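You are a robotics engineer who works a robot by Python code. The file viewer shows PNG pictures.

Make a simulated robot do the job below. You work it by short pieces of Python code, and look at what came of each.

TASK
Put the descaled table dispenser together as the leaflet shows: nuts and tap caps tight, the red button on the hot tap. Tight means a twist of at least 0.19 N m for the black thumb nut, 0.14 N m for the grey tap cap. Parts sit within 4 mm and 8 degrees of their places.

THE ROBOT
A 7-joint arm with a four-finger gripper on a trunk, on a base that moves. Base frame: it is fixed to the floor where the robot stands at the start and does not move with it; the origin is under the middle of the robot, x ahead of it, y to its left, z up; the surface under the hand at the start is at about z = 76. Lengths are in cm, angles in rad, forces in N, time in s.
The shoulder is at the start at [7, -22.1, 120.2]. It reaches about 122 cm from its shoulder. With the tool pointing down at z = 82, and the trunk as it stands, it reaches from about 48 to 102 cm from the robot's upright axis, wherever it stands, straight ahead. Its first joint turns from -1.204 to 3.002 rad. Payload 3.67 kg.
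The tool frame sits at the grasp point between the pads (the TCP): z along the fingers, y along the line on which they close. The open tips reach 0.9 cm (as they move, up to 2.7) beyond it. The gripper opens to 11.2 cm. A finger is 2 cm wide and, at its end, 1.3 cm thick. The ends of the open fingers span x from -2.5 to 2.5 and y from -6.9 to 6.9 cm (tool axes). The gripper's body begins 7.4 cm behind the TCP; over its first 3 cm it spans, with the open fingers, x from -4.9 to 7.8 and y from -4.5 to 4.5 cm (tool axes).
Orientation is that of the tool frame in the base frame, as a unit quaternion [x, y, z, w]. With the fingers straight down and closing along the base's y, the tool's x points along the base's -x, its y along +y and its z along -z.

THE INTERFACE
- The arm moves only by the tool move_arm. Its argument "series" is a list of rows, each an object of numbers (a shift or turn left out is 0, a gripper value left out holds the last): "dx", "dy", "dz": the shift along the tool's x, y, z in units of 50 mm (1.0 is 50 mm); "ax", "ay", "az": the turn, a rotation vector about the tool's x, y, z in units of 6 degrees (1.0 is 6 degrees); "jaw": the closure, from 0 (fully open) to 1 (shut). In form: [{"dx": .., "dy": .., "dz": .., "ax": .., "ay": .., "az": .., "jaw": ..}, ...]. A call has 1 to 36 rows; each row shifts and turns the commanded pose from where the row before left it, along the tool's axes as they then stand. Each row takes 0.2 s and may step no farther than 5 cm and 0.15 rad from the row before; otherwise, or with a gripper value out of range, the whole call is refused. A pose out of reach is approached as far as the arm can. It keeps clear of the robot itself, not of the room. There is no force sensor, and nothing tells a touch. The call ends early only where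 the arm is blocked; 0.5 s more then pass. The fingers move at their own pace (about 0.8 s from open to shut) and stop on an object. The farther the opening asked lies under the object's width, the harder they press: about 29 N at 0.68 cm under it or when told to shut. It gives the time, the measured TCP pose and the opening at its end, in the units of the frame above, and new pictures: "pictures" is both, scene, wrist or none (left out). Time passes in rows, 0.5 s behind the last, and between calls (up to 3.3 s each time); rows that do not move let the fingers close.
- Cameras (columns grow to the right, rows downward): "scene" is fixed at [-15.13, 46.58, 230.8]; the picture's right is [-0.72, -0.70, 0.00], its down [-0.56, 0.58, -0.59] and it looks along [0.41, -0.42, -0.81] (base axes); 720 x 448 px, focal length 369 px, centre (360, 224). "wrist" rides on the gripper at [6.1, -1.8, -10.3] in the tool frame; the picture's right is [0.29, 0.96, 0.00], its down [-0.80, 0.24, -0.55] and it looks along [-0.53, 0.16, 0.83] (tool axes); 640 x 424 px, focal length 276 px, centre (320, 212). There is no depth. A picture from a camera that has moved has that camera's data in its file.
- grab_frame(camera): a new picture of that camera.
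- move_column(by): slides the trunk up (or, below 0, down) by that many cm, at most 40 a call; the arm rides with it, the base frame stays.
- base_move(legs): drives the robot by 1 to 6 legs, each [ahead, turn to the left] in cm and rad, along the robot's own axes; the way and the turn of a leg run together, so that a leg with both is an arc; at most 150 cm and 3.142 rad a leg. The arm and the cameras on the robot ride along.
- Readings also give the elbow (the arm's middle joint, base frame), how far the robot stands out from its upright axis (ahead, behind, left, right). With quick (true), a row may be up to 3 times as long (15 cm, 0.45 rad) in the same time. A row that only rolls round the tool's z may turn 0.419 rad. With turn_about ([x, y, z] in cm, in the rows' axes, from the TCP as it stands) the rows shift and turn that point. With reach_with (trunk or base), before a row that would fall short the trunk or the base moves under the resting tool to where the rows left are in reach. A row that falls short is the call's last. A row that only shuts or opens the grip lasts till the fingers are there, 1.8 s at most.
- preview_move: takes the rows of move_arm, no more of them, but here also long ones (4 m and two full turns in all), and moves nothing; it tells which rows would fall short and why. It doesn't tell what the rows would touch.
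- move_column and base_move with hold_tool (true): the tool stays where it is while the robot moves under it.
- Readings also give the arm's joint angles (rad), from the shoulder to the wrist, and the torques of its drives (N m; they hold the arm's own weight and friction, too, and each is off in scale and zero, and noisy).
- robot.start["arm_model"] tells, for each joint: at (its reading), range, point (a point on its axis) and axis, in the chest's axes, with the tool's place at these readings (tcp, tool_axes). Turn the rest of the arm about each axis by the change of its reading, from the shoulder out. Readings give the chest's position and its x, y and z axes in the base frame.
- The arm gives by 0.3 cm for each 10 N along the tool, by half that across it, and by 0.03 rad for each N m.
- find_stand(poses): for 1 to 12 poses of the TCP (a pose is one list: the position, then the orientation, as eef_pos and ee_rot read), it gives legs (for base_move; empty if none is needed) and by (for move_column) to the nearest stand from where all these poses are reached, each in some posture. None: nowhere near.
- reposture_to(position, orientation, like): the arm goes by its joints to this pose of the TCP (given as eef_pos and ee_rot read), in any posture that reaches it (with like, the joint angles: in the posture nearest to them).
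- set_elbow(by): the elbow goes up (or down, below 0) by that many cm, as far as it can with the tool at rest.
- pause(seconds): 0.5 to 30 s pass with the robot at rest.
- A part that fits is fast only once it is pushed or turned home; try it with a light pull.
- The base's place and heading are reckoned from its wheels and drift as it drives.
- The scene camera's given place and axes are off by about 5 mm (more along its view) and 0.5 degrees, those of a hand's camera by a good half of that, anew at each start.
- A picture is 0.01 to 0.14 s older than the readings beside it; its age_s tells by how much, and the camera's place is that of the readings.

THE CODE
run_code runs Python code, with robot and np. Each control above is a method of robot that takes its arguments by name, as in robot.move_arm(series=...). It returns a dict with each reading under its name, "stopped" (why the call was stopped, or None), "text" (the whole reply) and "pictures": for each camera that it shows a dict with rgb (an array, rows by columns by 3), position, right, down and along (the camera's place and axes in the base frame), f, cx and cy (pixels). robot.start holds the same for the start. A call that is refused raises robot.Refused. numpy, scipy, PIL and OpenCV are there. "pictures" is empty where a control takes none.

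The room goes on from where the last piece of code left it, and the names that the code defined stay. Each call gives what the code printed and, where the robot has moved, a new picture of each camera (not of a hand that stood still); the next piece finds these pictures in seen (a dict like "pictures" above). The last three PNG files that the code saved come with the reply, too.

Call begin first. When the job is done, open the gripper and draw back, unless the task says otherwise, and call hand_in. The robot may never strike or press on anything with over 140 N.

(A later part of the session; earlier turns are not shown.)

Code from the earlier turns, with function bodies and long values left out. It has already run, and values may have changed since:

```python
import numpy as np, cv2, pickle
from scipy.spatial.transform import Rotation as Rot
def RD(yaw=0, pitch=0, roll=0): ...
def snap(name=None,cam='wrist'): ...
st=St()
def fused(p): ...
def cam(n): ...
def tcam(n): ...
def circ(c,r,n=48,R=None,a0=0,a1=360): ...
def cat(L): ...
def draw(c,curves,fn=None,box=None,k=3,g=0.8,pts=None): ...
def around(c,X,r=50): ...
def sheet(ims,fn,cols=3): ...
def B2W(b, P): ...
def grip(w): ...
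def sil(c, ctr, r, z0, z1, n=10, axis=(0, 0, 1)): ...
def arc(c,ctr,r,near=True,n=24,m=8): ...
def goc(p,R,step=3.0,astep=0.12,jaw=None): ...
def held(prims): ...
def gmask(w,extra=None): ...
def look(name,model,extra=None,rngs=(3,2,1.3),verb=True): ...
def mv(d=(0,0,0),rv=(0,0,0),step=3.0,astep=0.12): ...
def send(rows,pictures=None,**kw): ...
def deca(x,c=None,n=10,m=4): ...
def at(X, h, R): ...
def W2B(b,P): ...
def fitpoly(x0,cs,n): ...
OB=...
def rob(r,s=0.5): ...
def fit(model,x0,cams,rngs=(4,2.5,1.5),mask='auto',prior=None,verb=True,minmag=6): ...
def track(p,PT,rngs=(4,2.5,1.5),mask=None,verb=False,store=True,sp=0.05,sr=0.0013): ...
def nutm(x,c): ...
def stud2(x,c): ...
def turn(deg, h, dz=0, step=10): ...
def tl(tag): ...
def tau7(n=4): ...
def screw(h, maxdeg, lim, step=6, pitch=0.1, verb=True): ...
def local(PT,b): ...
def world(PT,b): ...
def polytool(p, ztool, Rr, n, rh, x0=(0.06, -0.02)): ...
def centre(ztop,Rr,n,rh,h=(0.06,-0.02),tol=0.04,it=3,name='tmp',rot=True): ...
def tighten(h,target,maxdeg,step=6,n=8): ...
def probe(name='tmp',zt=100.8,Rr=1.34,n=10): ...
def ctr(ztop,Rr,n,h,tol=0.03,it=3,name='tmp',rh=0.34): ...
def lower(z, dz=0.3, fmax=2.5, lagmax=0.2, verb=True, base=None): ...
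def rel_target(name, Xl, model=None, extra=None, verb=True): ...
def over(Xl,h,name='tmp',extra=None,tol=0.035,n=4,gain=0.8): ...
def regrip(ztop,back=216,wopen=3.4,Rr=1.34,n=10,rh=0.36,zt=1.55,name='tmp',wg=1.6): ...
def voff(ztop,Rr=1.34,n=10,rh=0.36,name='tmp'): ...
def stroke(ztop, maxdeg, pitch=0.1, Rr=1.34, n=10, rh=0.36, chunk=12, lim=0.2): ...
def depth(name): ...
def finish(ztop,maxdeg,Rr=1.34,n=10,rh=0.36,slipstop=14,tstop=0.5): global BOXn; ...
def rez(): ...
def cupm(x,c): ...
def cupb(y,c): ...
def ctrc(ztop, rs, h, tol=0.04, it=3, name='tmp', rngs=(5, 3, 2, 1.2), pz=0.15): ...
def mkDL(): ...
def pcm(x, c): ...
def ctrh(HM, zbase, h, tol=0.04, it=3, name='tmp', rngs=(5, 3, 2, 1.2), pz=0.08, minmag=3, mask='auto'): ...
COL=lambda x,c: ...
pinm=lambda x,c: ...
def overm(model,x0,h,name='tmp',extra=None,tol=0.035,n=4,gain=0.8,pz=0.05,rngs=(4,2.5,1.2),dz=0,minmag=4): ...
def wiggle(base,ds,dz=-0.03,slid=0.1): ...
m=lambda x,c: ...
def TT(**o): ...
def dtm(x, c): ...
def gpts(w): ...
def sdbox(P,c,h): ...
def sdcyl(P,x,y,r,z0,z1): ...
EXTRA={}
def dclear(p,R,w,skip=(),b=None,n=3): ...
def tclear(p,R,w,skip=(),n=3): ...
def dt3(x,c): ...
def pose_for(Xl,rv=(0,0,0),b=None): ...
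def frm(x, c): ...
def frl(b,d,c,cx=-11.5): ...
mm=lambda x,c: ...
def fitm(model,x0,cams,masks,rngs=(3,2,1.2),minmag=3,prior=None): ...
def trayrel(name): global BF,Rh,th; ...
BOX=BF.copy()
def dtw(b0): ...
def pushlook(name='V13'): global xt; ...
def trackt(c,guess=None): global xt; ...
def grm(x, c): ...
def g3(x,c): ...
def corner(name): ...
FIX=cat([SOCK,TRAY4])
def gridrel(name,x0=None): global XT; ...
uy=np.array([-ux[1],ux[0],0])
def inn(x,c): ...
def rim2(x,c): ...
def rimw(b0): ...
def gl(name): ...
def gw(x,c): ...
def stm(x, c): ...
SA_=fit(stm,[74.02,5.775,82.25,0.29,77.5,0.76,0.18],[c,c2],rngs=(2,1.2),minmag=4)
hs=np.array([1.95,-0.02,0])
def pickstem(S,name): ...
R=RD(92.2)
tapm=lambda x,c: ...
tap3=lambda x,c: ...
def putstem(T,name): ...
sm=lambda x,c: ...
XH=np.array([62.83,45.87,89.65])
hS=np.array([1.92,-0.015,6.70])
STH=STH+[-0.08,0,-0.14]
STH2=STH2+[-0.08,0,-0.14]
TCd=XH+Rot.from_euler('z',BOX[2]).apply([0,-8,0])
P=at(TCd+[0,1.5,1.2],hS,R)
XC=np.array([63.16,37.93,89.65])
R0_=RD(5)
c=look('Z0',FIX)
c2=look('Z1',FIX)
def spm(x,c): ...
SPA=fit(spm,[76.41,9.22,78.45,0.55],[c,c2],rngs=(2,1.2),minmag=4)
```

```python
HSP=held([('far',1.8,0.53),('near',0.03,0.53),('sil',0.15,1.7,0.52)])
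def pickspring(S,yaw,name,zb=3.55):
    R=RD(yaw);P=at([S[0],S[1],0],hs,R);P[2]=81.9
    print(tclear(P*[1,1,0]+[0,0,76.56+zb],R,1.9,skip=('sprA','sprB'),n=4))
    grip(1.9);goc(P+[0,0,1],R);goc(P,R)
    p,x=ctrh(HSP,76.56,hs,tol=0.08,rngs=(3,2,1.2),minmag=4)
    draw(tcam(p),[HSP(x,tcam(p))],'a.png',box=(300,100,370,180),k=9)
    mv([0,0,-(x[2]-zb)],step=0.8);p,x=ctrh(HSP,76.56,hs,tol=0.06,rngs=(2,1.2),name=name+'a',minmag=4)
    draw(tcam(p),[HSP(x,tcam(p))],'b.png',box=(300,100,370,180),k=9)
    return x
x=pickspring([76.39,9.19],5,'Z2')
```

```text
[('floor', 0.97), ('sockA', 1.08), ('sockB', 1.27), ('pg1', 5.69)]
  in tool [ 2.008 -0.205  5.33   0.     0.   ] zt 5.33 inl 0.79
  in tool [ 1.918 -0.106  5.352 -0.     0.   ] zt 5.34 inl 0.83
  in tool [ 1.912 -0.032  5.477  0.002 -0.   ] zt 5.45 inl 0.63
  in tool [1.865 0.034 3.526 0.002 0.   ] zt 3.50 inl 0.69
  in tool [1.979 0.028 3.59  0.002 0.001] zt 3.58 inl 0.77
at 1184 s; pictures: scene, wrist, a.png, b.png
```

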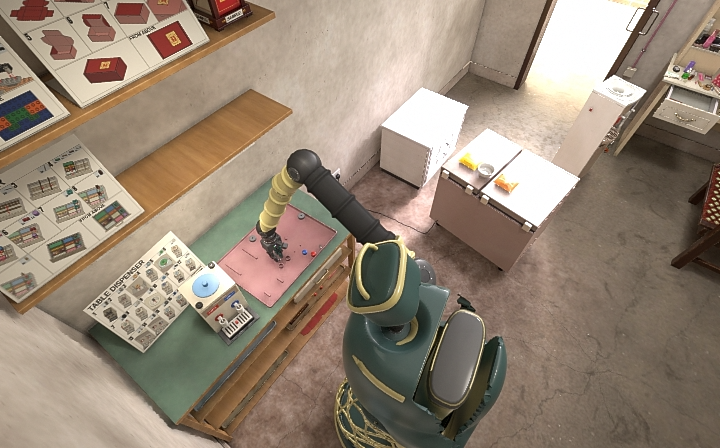

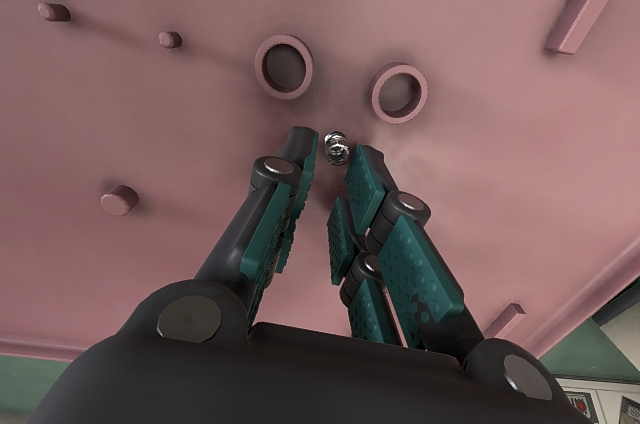

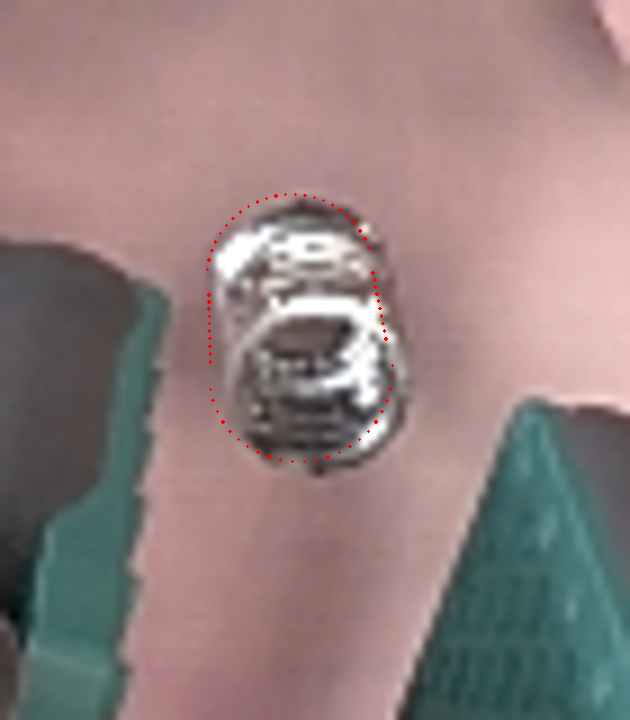

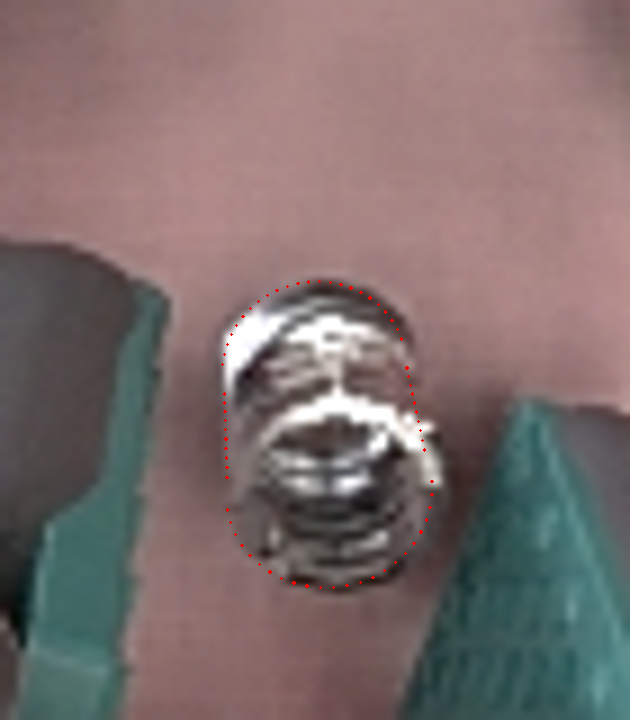

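```python
mv(st.cR.apply([0,0.07,0]));p=snap('Z3');zb=fused(p)[0][2]-76.56
grip(1.25);print(st.w);grip(0.7);tl('g');mv([0,0,0.5]);mv([0,0,2.5]);tl('up')
p2=snap('Z4');x=np.array([1.96,-0.02,zb,0,0])
sheet([draw(tcam(q),[HSP(x,tcam(q))],box=(300,100,370,180),k=9) for q in(p,p2)],'a.png',cols=2);print(zb)
```

```text
1.26
g q7 0.50 z 79.99 lag [-0.07  0.07  0.02] rot [-4. -4. -1.] tau1 43.7 tau567 [ 0.06 -0.16  0.04] w 1.14
up q7 0.51 z 82.99 lag [ 0.02 -0.01  0.02] rot [ 0. -2. -1.] tau1 44.2 tau567 [ 0.02 -0.18 -0.01] w 1.14
3.579943558107985
at 1188 s; pictures: scene, wrist, a.png
```

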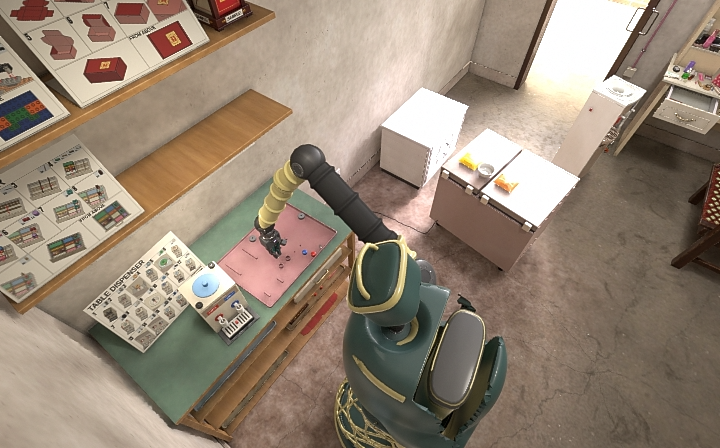

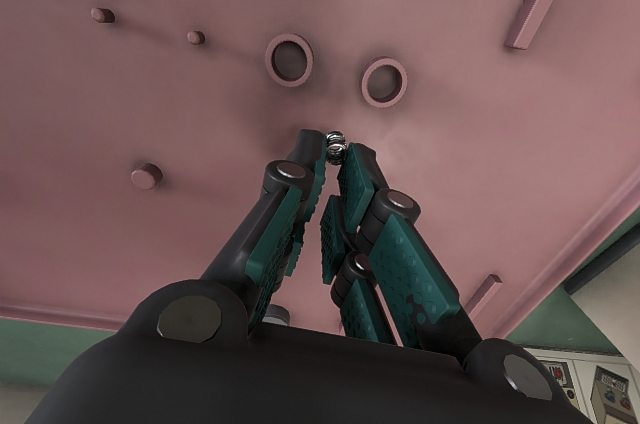

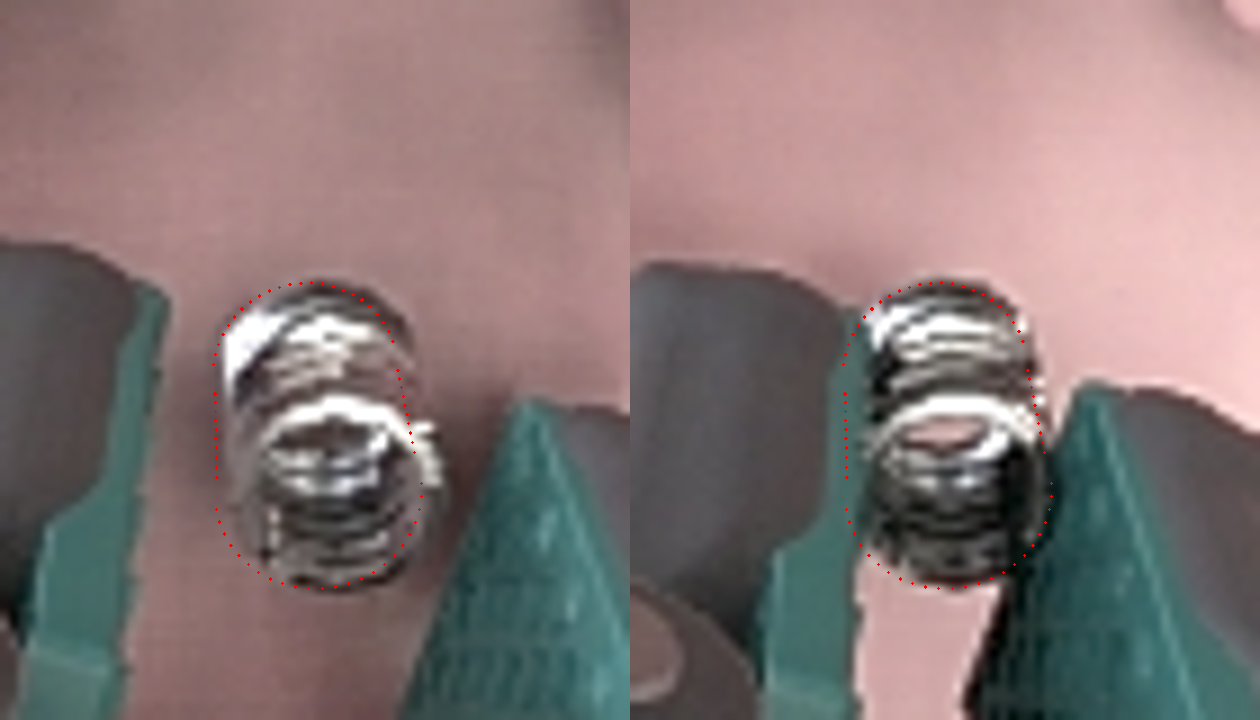

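```python
OB.pop('sprA',None)
hSp=np.array([1.97,-0.005,3.58]);R=RD(92.2)
SPH=np.array([[1.97+0.6*np.cos(a),0.6*np.sin(a),z] for a in np.linspace(0,6.28,12) for z in(1.7,3.6)])
def stemtop(T,name,extra):
    p=snap(name);c=cam(p);m=gmask(c['w'],extra)
    x=fit(tap3,T,[c],rngs=(4,2.5,1.2),mask=m,prior=np.array([1,1,.04]),minmag=4)
    def sm(s,c):
        top=np.array([s[0],s[1],x[2]+2.45]);bot=np.array([x[0],x[1],x[2]-2.1]);P,T_=sil(c,top,0.288,x[2]-0.5,top[2]-0.25,14)
        P=P+np.outer((top[2]-P[:,2])/4.55,(bot-top)*[1,1,0])
        return cat([(P,T_),arc(c,top-[0,0,0.17],0.28,False,8),circ(top,0.18,10)])
    s=fit(sm,x[:2],[c],rngs=(3,2,1.2),mask=m,minmag=3);print('stem tip - tap',s-x[:2])
    return c,x,s-x[:2],draw(c,[tap3(x,c),sm(s,c)],box=around(c,x+[0,0,1],36),k=8,g=1.0)
goc(np.array([66,16,98.]),R);goc(np.array([60.5,28,98.]),R);goc(np.array([60.8,XH[1]+4,98.]),R)
ims=[];D=[]
for dy,z in((1.6,96.6),(3.2,96.6)):
    P=at(XH+[0,dy,0],hSp,R);P[2]=z;goc(P,R);c,x,d,im=stemtop(XH,'Z5',SPH);ims.append(im);D.append(d)
sheet(ims,'a.png',cols=2)
```

```text
fit [62.904 45.833 89.647] n 60 med 0.09 inl 0.98
fit [62.942 45.863] n 46 med 0.38 inl 0.96
stem tip - tap [0.038 0.03 ]
fit [62.804 45.861 89.66 ] n 60 med 0.12 inl 0.98
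fit [62.847 45.834] n 46 med 0.47 inl 0.85
stem tip - tap [ 0.043 -0.027]
at 1196 s; pictures: scene, wrist, a.png
```

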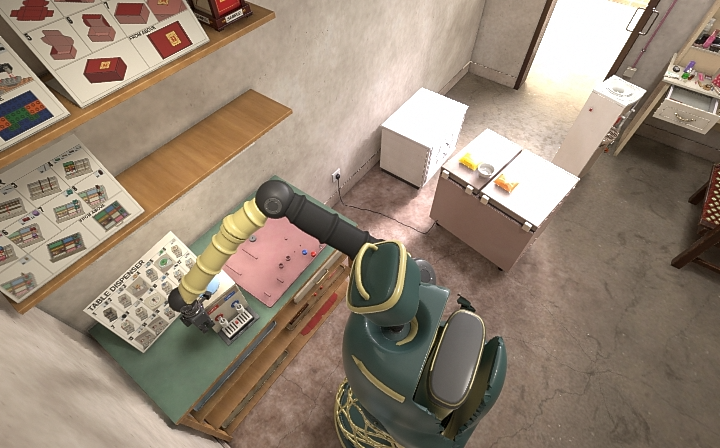

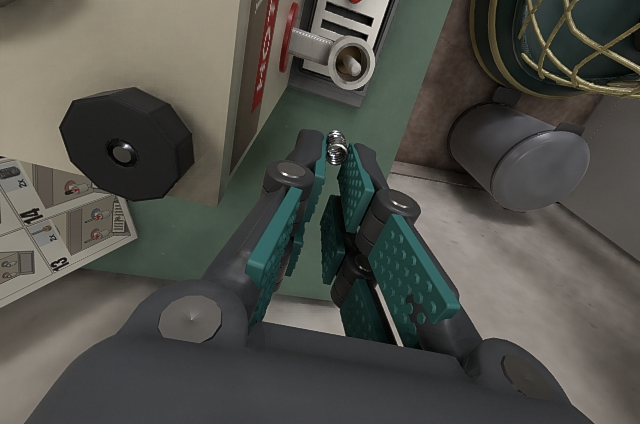

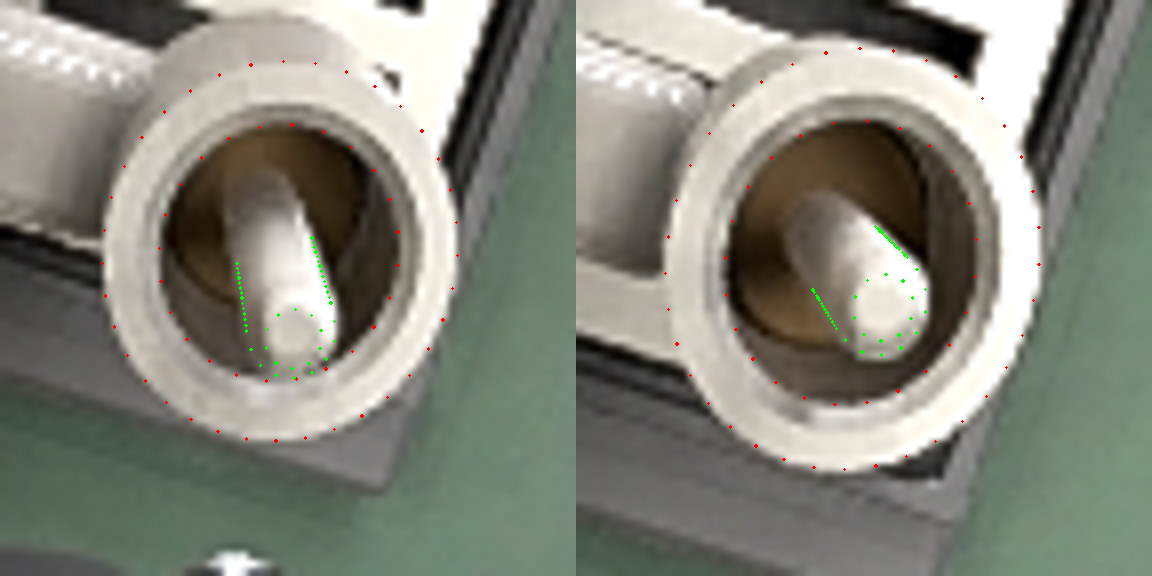

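```python
def putspring(T,d,name,zend):
    P=at(T,hSp,R);P[2]=96.1;goc(P+[0,0,0.4],R);goc(P,R)
    h=hSp-R.inv().apply([d[0],d[1],0])
    c,x,e=overm(tap3,T,h,name=name+'a',extra=SPH,tol=0.04,rngs=(3,2,1.2),dz=2.45,gain=0.7,n=5)
    ims=[draw(c,[tap3(x,c)],box=(300,90,375,185),k=5,g=0.9)]
    if np.abs(e[:2]).max()>0.08: return None
    r=lower(st.cp[2]+e[2]-0.6,dz=0.15,lagmax=0.35,fmax=1.6)
    c,x,e=overm(tap3,x,h,name=name+'b',extra=SPH,n=0,rngs=(2.5,1.2),dz=2.45);ims.append(draw(c,[],box=(300,90,375,185),k=5,g=0.9))
    if not r: r=lower(zend,dz=0.25,lagmax=0.35,fmax=1.6,base=st.base)
    c,x,e=overm(tap3,x,h,name=name+'c',extra=SPH,n=0,rngs=(2.5,1.2),dz=2.45);ims.append(draw(c,[],box=(300,90,375,185),k=5,g=0.9))
    sheet(ims,'a.png');return r
r=putspring(XH,(0.03,0),'Z6',93.45);tl('x')
```

```text
target [62.955 45.92  89.647] inl 1.00 target-held [ 0.119 -0.203 -0.447] tilt [0.002 0.002]
  target [62.735 45.839 89.65 ] inl 0.94 target-held [ 0.012  0.031 -0.512] tilt [0.002 0.002]
free 96.04/0.09/0.0 95.94/0.14/0.0 95.69/0.04/-0.0 95.59/0.09/0.3 95.33/-0.02/-0.9 95.41/0.21/0.1 95.20/0.15/-0.9 94.94/-0.05/-0.6 lag [-0.033  0.104 -0.048]
  target [62.862 45.848 89.648] inl 0.93 target-held [-0.001  0.045  0.666] tilt [0.002 0.002]
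free 94.84/0.10/-0.2 94.76/0.27/-0.0 94.26/0.02/0.2 94.11/0.12/-0.5 93.87/0.13/-0.3 93.51/0.02/-0.7 93.53/0.08/-0.1 lag [-0.083  0.154  0.08 ]
  target [62.846 45.906 89.647] inl 1.00 target-held [0.028 0.015 2.107] tilt [0.002 0.002]
x q7 -0.27 z 93.53 lag [-0.08  0.15  0.08] rot [ 1. -1. -2.] tau1 43.5 tau567 [ 0.09 -0.14 -0.06] w 1.14
at 1206 s; pictures: scene, wrist, a.png
```

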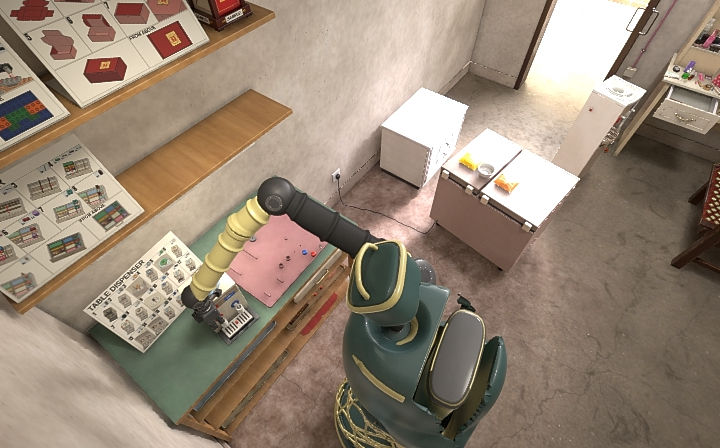

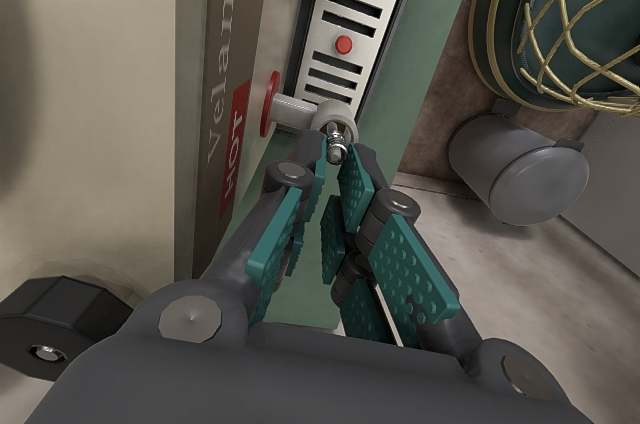

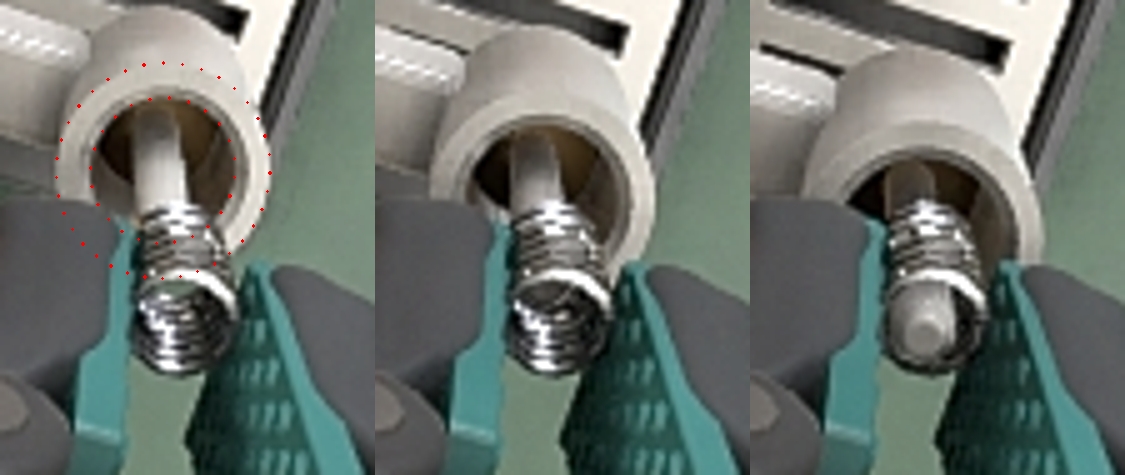

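```python
def lean(deg,h):
    X=st.cp+st.cR.apply(h);Rn=Rot.from_rotvec(-uy*np.radians(deg))*st.cR;goc(at(X,h,Rn),Rn)
def dropspring(name):
    lean(2,[1.97,0,2.6]);print(dclear(st.p-[0,0,max(0,st.p[2]-92.65)],st.R,1.7,skip=('stemH','stemC')))
    r=lower(92.6,dz=0.2,lagmax=0.35,fmax=1.6);grip(1.7);send([dict()]);p=snap(name+'a')
    mv([0,0,2.8],step=1);mv([0,2.5,0.5]);p2=snap(name+'b')
    sheet([draw(cam(p),[],box=(295,95,375,175),k=7,g=0.7),draw(cam(p2),[],box=(305,40,385,120),k=7,g=0.7)],'a.png',cols=2)
dropspring('Z7')
```

```text
[('tapH', 0.38), ('nut', 0.4), ('body', 0.59)]
free 93.36/0.11/0.0 93.10/0.05/0.8 92.94/0.09/-0.7 92.73/0.08/0.5 92.77/0.17/0.7 lag [-0.132  0.108  0.17 ]
at 1213 s; pictures: scene, wrist, a.png
```

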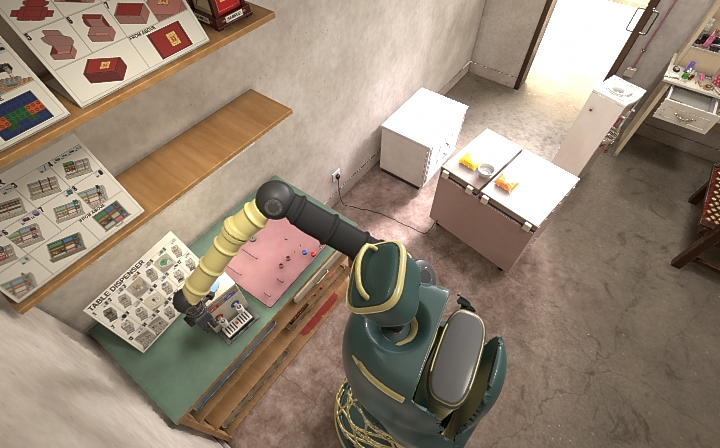

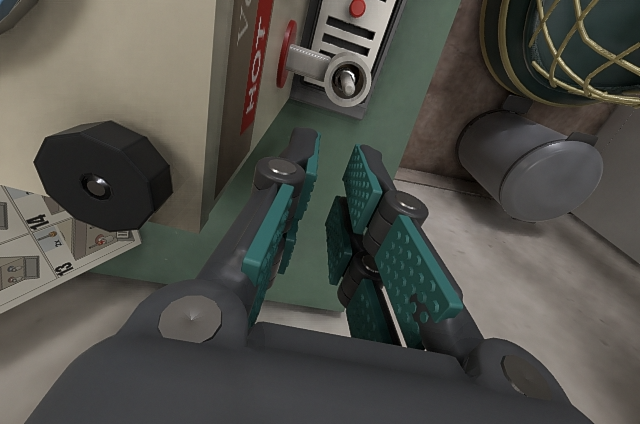

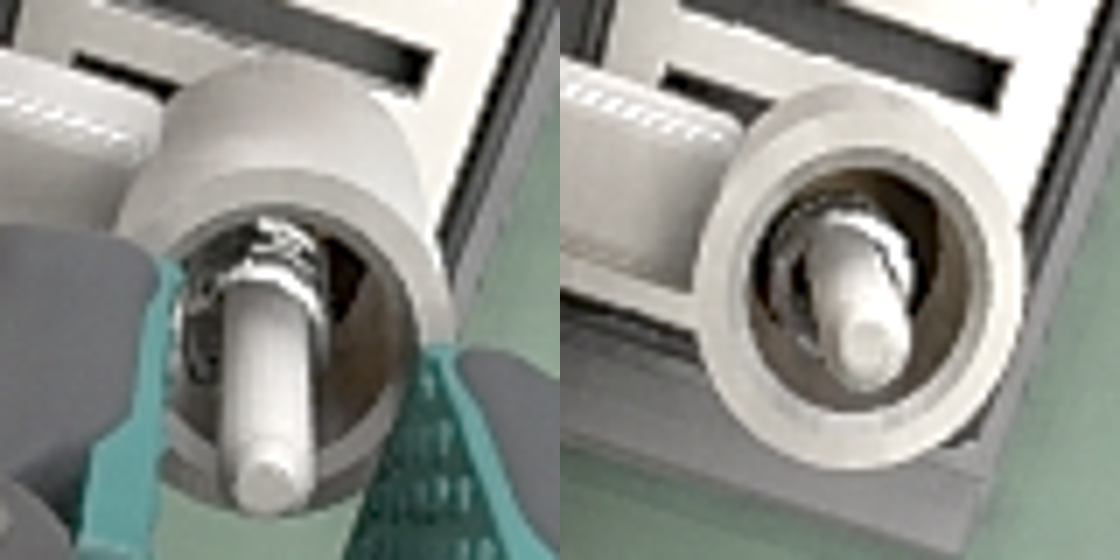

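```python
goc(st.cp+[-2.5,0,2.5],R);goc(np.array([60.5,28,98.]),R);goc(np.array([68,2,90.]),RD(40));goc(np.array([70.5,-9.3,83.]),RD(9.5))
c=look('Z8',FIX);SPB=fit(spm,[67.68,-9.58,78.36,0.53],[c],rngs=(4,2,1.2),minmag=4,prior=np.array([1,1,.02,.02]))
draw(c,[spm(SPB,c)],'c.png',box=around(c,[67.68,-9.58,77.5],36),k=8)
x=pickspring(SPB[:2],9.5,'Z9')
```

```text
track d [-0.099  0.041  0.022] [0.478 0.255 1.391] n 37 med 0.39
 actual-cmd [-0.255  0.128  0.1  ] [-1.608  0.103  0.453]
fit [67.547 -9.529 78.36   0.516] n 44 med 0.34 inl 0.84
[('rim', 0.07), ('floor', 0.97), ('red', 1.74), ('blue', 3.31)]
  in tool [ 1.942  0.012  5.347 -0.001 -0.001] zt 5.35 inl 0.65
  in tool [ 1.941 -0.006  3.662 -0.002 -0.   ] zt 3.65 inl 0.52
at 1223 s; pictures: scene, wrist, c.png, a.png, b.png
```

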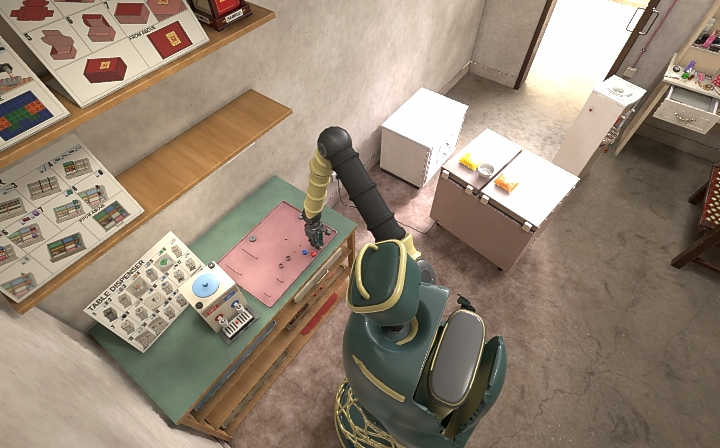

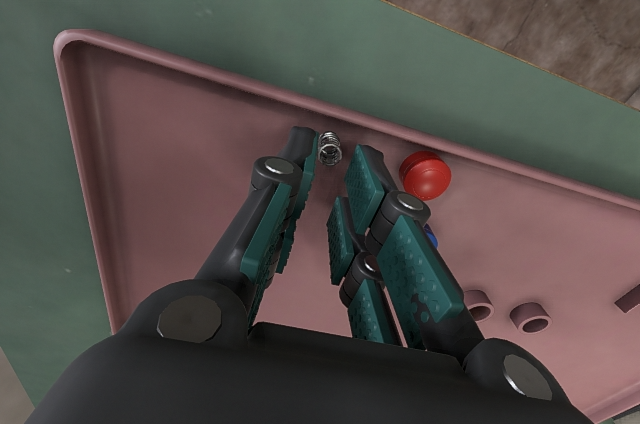

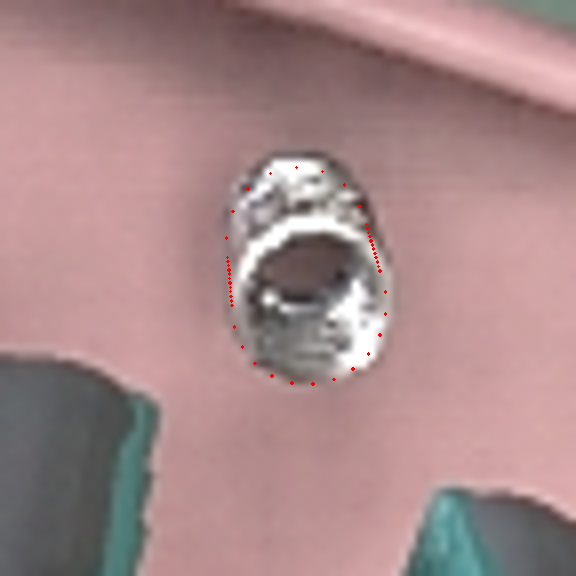

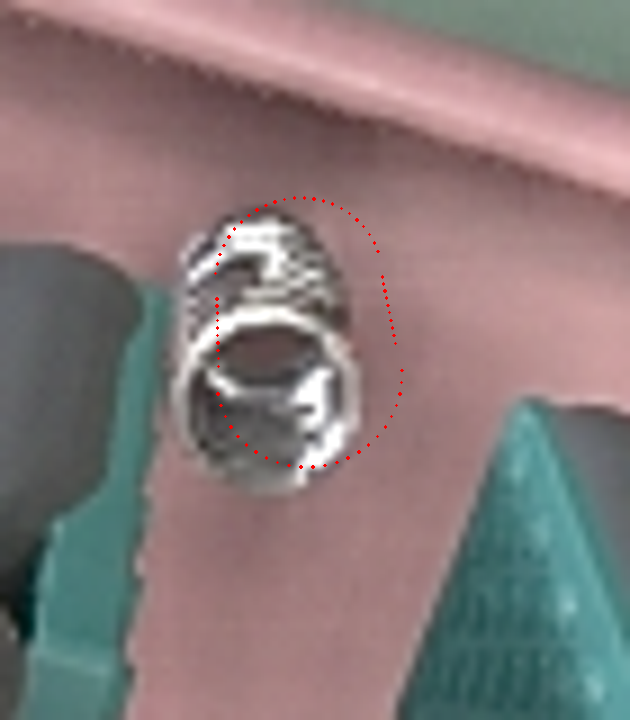

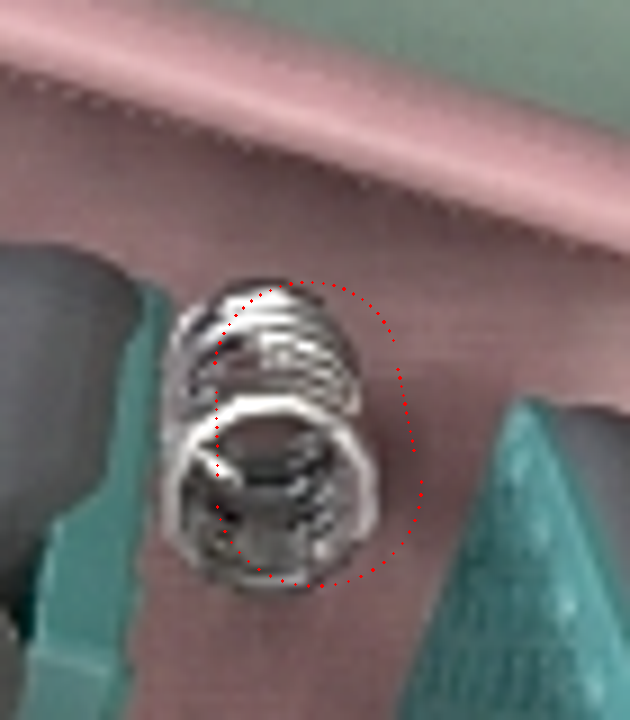

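```python
mv(st.cR.apply([-0.07,-0.25,0]));p=snap('Z10');zb=fused(p)[0][2]-76.56
x=np.array([1.96,-0.02,zb,0,0]);print(zb)
draw(tcam(p),[HSP(x,tcam(p))],'a.png',box=(300,100,370,180),k=9)
```

```text
3.5843947898453905
at 1223 s; pictures: scene, wrist, a.png
```

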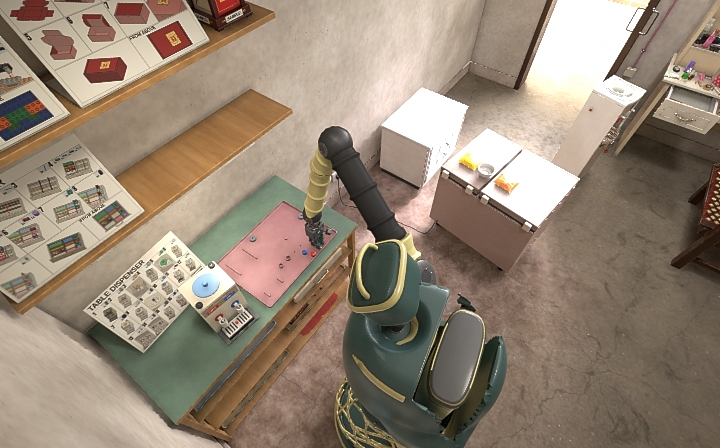

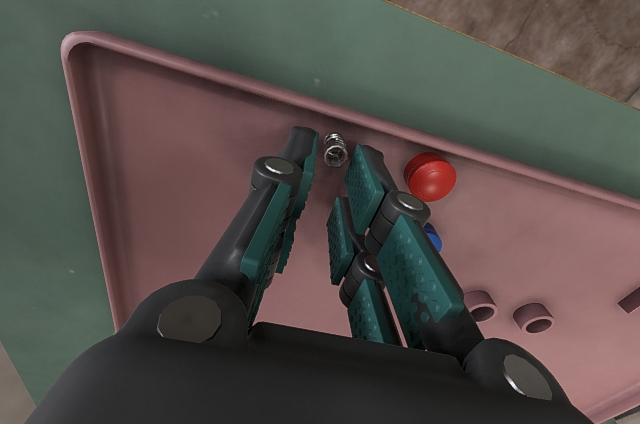

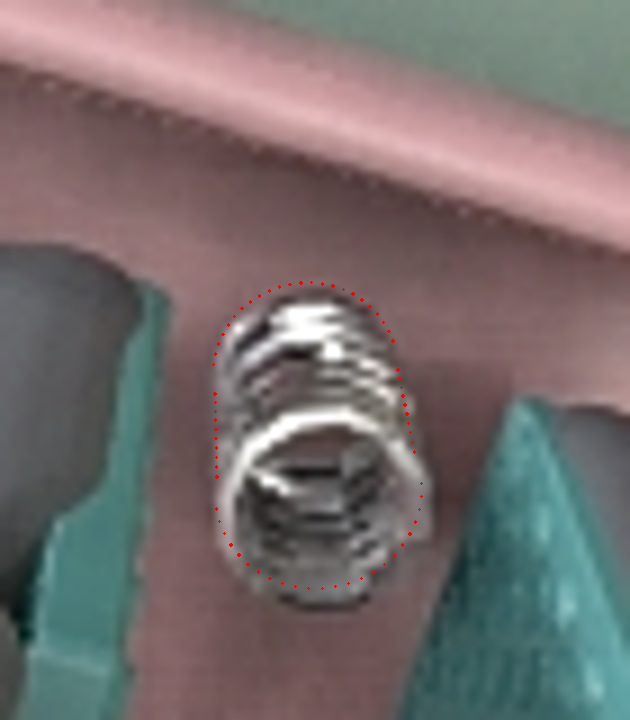

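```python
grip(1.25);grip(0.7);tl('g');mv([0.1,0,0.5]);mv([0.3,0,2.5]);tl('up')
p2=snap('Z11');x=np.array([1.875,0.0,3.58,0,0])
im0=draw(tcam(p2),[HSP(x,tcam(p2))],box=(300,105,372,177),k=8)
OB.pop('sprB',None);hSp=np.array([1.875,0.0,3.58]);SPH=SPH+[-0.095,0,0]
goc(np.array([68,2,90.]),RD(40));goc(np.array([64,18,98.]),R);goc(np.array([60.8,30,98.]),R);goc(np.array([61,XC[1]+3.5,98.]),R)
ims=[im0];D=[]
for dy,z in((1.6,96.6),(3.0,96.6)):
    P=at(XC+[0,dy,0],hSp,R);P[2]=z;goc(P,R);c,x,d,im=stemtop(XC,'Z5',SPH);ims.append(im);D.append(d)
sheet(ims,'a.png',cols=3)
```

```text
g q7 0.32 z 80.22 lag [-0.16  0.04  0.12] rot [ 2.  0. -2.] tau1 36.6 tau567 [0.03 0.02 0.04] w 1.09
up q7 0.32 z 83.22 lag [-0.16 -0.05  0.12] rot [ 2.  2. -2.] tau1 36.3 tau567 [ 0.11 -0.08  0.12] w 1.09
fit [63.145 37.83  89.66 ] n 58 med 0.15 inl 0.98
fit [63.071 37.907] n 46 med 0.37 inl 0.93
stem tip - tap [-0.074  0.078]
fit [63.145 37.902 89.661] n 60 med 0.14 inl 0.93
fit [63.084 37.944] n 46 med 0.35 inl 0.93
stem tip - tap [-0.061  0.041]
at 1236 s; pictures: scene, wrist, a.png
```

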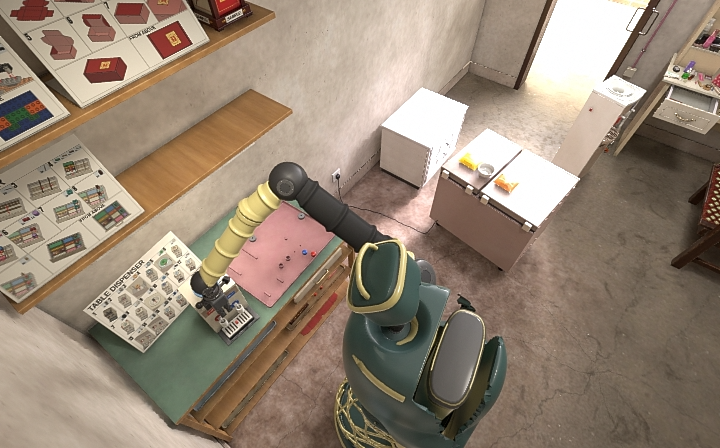

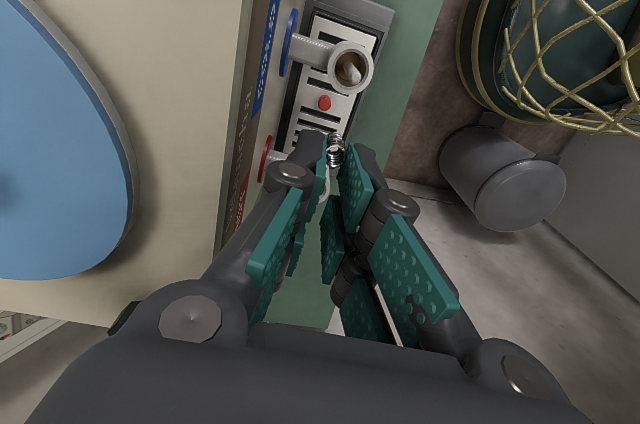

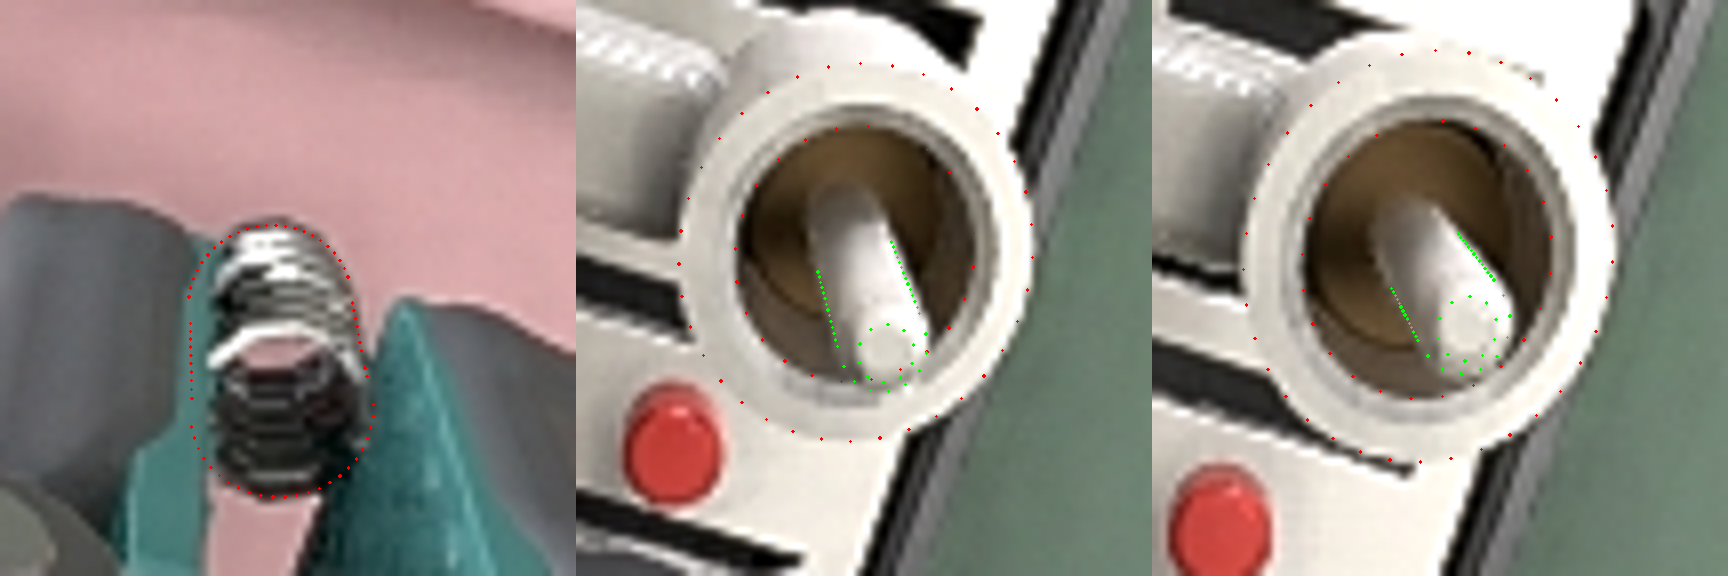

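```python
hSp=np.array([1.89,0.0,3.6])
r=putspring(XC,(-0.06,0.05),'Z12',93.45);tl('x')
```

```text
target [63.209 37.905 89.652] inl 1.00 target-held [ 0.013 -0.214 -0.458] tilt [0.003 0.003]
  target [63.223 37.866 89.649] inl 1.00 target-held [-0.038 -0.047 -0.389] tilt [0.003 0.003]
  target [63.069 37.787 89.65 ] inl 0.97 target-held [ 0.031 -0.01  -0.367] tilt [0.003 0.003]
free 96.07/0.12/0.0 95.85/0.05/-0.5 95.84/0.19/0.0 95.54/0.04/-0.2 95.52/0.17/0.2 95.33/0.13/-0.7 95.19/0.06/0.2 lag [-0.12   0.094  0.057]
  target [63.15  37.784 89.65 ] inl 0.93 target-held [0.054 0.032 0.499] tilt [0.003 0.002]
free 94.98/0.10/0.9 94.54/-0.09/-0.5 94.41/0.03/-0.6 94.17/0.04/-0.5 93.94/0.06/-1.1 93.70/0.07/-0.9 93.44/-0.01/0.1 lag [ 0.1    0.134 -0.01 ]
  target [63.247 37.853 89.649] inl 1.00 target-held [0.003 0.015 2.219] tilt [0.002 0.002]
x q7 -0.27 z 93.44 lag [ 0.1   0.13 -0.01] rot [ 0. -3.  1.] tau1 42.0 tau567 [-0.08 -0.17  0.1 ] w 1.09
at 1246 s; pictures: scene, wrist, a.png
```

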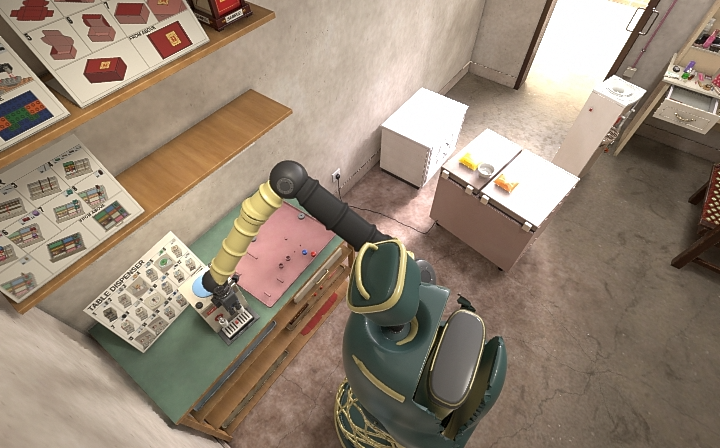

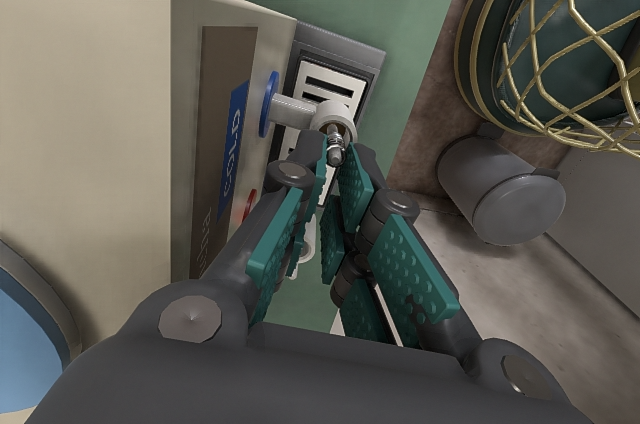

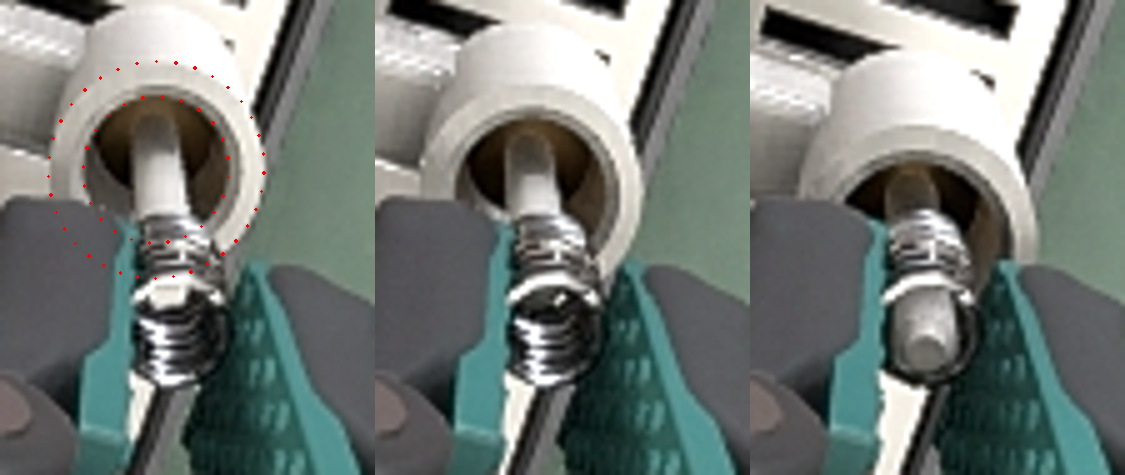

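```python
dropspring('Z13')
```

```text
[('tapC', 0.39), ('body', 0.74), ('lid', 2.21)]
CONTACT 93.39/0.14/0.0 93.12/0.07/1.2 92.91/0.06/1.0 92.77/0.12/-0.6 92.76/0.16/1.7 lag [-0.059  0.217  0.16 ]
at 1252 s; pictures: scene, wrist, a.png
```

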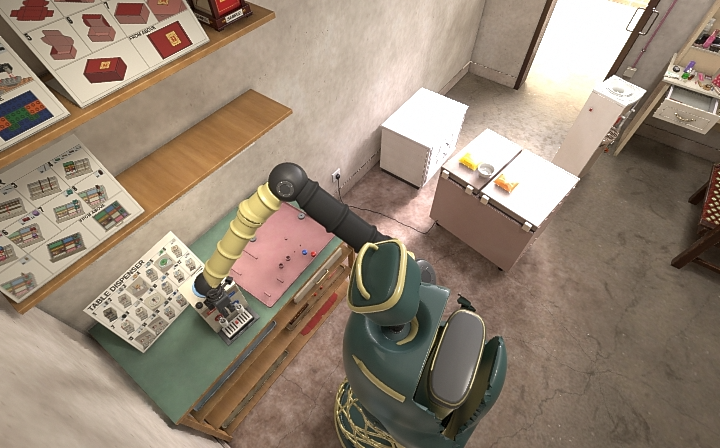

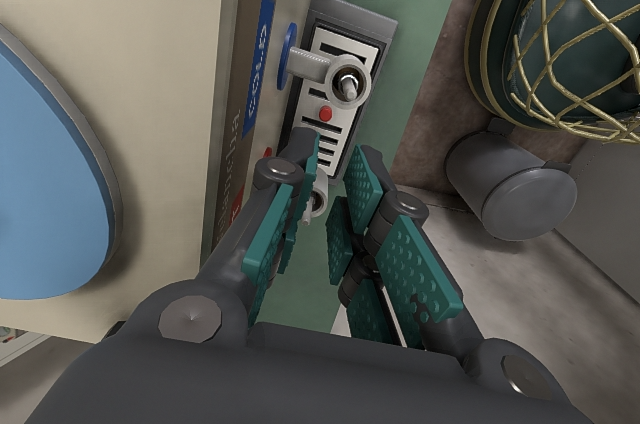

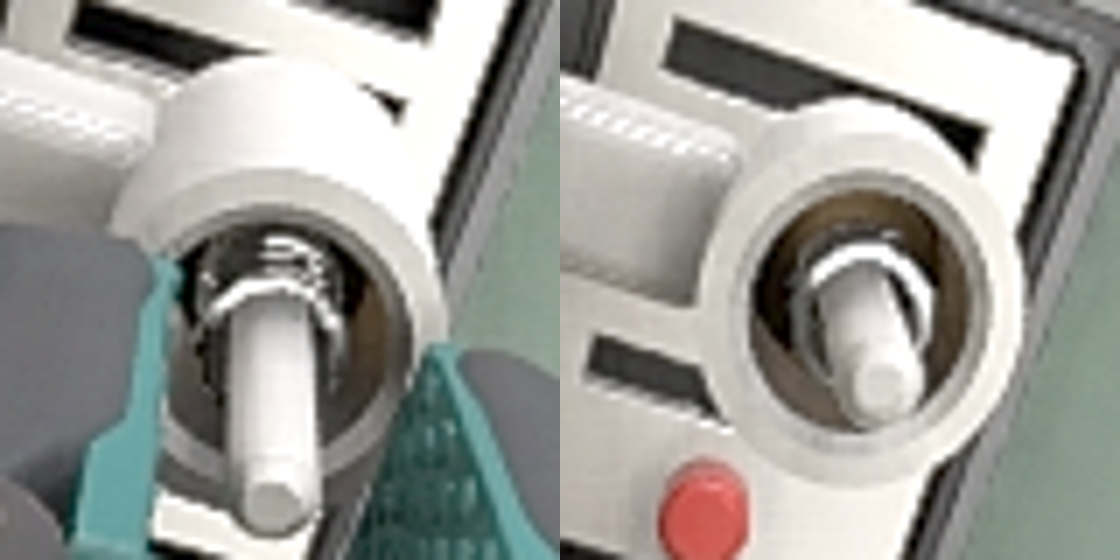

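```python
BOX[:2]+=0.5*((XH+XC)[:2]-2*B2W(BOX,[[-11.47,0,0]])[:2]);print(BOX,W2B(BOX,XH),W2B(BOX,XC))
hcap=np.array([1.5,-0.02,1.75])
for th_ in(30,35,40):
    for T,nm in((XH,'H'),(XC,'C')):
        o=[]
        for a in(-60,-45,0,45,60):
            Rq=RD(182.2+a,pitch=-th_);P=at([T[0],T[1],89.4],hcap,Rq);o.append((a,dclear(P,Rq,4.2,n=1)[0]))
        print(th_,nm,o)
Rq=RD(2.2);print('vertical far pair',dclear(at([XH[0],XH[1],90.1],[-1.5,0,1.6],Rq),Rq,4.2))
goc(st.cp+[-2.5,0,2.5],R);goc(np.array([60.5,26,98.]),R);goc(np.array([76,12,92.]),RD(40));grip(6)
goc(np.array([94,10.6,83.]),RD(15,pitch=30));c=cam(snap('A0'))
goc(np.array([96,11,84.]),RD(15));c2=cam(snap('A1'))
xa=fitpoly([95.65,10.96,78.0,1.77],[c,c2],12)
sheet([draw(k,[deca(xa,n=12)],box=around(k,xa[:3],100),k=3.5,g=0.8) for k in(c,c2)],'a.png',cols=2)
```

```text
[74.456 42.346  0.039] [-11.48    3.973] [-11.46   -3.973]
30 H [(-60, ('tapH', 0.05)), (-45, ('tapH', 0.31)), (0, ('tapH', 0.76)), (45, ('tapH', 0.28)), (60, ('tapH', 0.01))]
30 C [(-60, ('tapC', 0.03)), (-45, ('tapC', 0.29)), (0, ('tapC', 0.79)), (45, ('tapC', 0.26)), (60, ('tapC', -0.01))]
35 H [(-60, ('tapH', 0.06)), (-45, ('tapH', 0.31)), (0, ('tapH', 0.75)), (45, ('tapH', 0.28)), (60, ('stemC', -0.22))]
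35 C [(-60, ('stemH', -0.22)), (-45, ('tapC', 0.29)), (0, ('tapC', 0.79)), (45, ('tapC', 0.26)), (60, ('tapC', 0.04))]
40 H [(-60, ('tapH', 0.16)), (-45, ('tapH', 0.34)), (0, ('tapH', 0.75)), (45, ('tapC', 0.05)), (60, ('stemC', -0.15))]
40 C [(-60, ('stemH', -0.17)), (-45, ('tapH', 0.07)), (0, ('tapC', 0.79)), (45, ('tapC', 0.3)), (60, ('tapC', 0.16))]
vertical far pair [('body', 0.56), ('tapH', 0.8), ('nut', 1.13)]
poly (np.float64(0.33753087723033504), array([95.585, 11.029, 77.999,  1.758,  0.246])) vertex at 14.073431019024847
at 1262 s; pictures: scene, wrist, a.png
```

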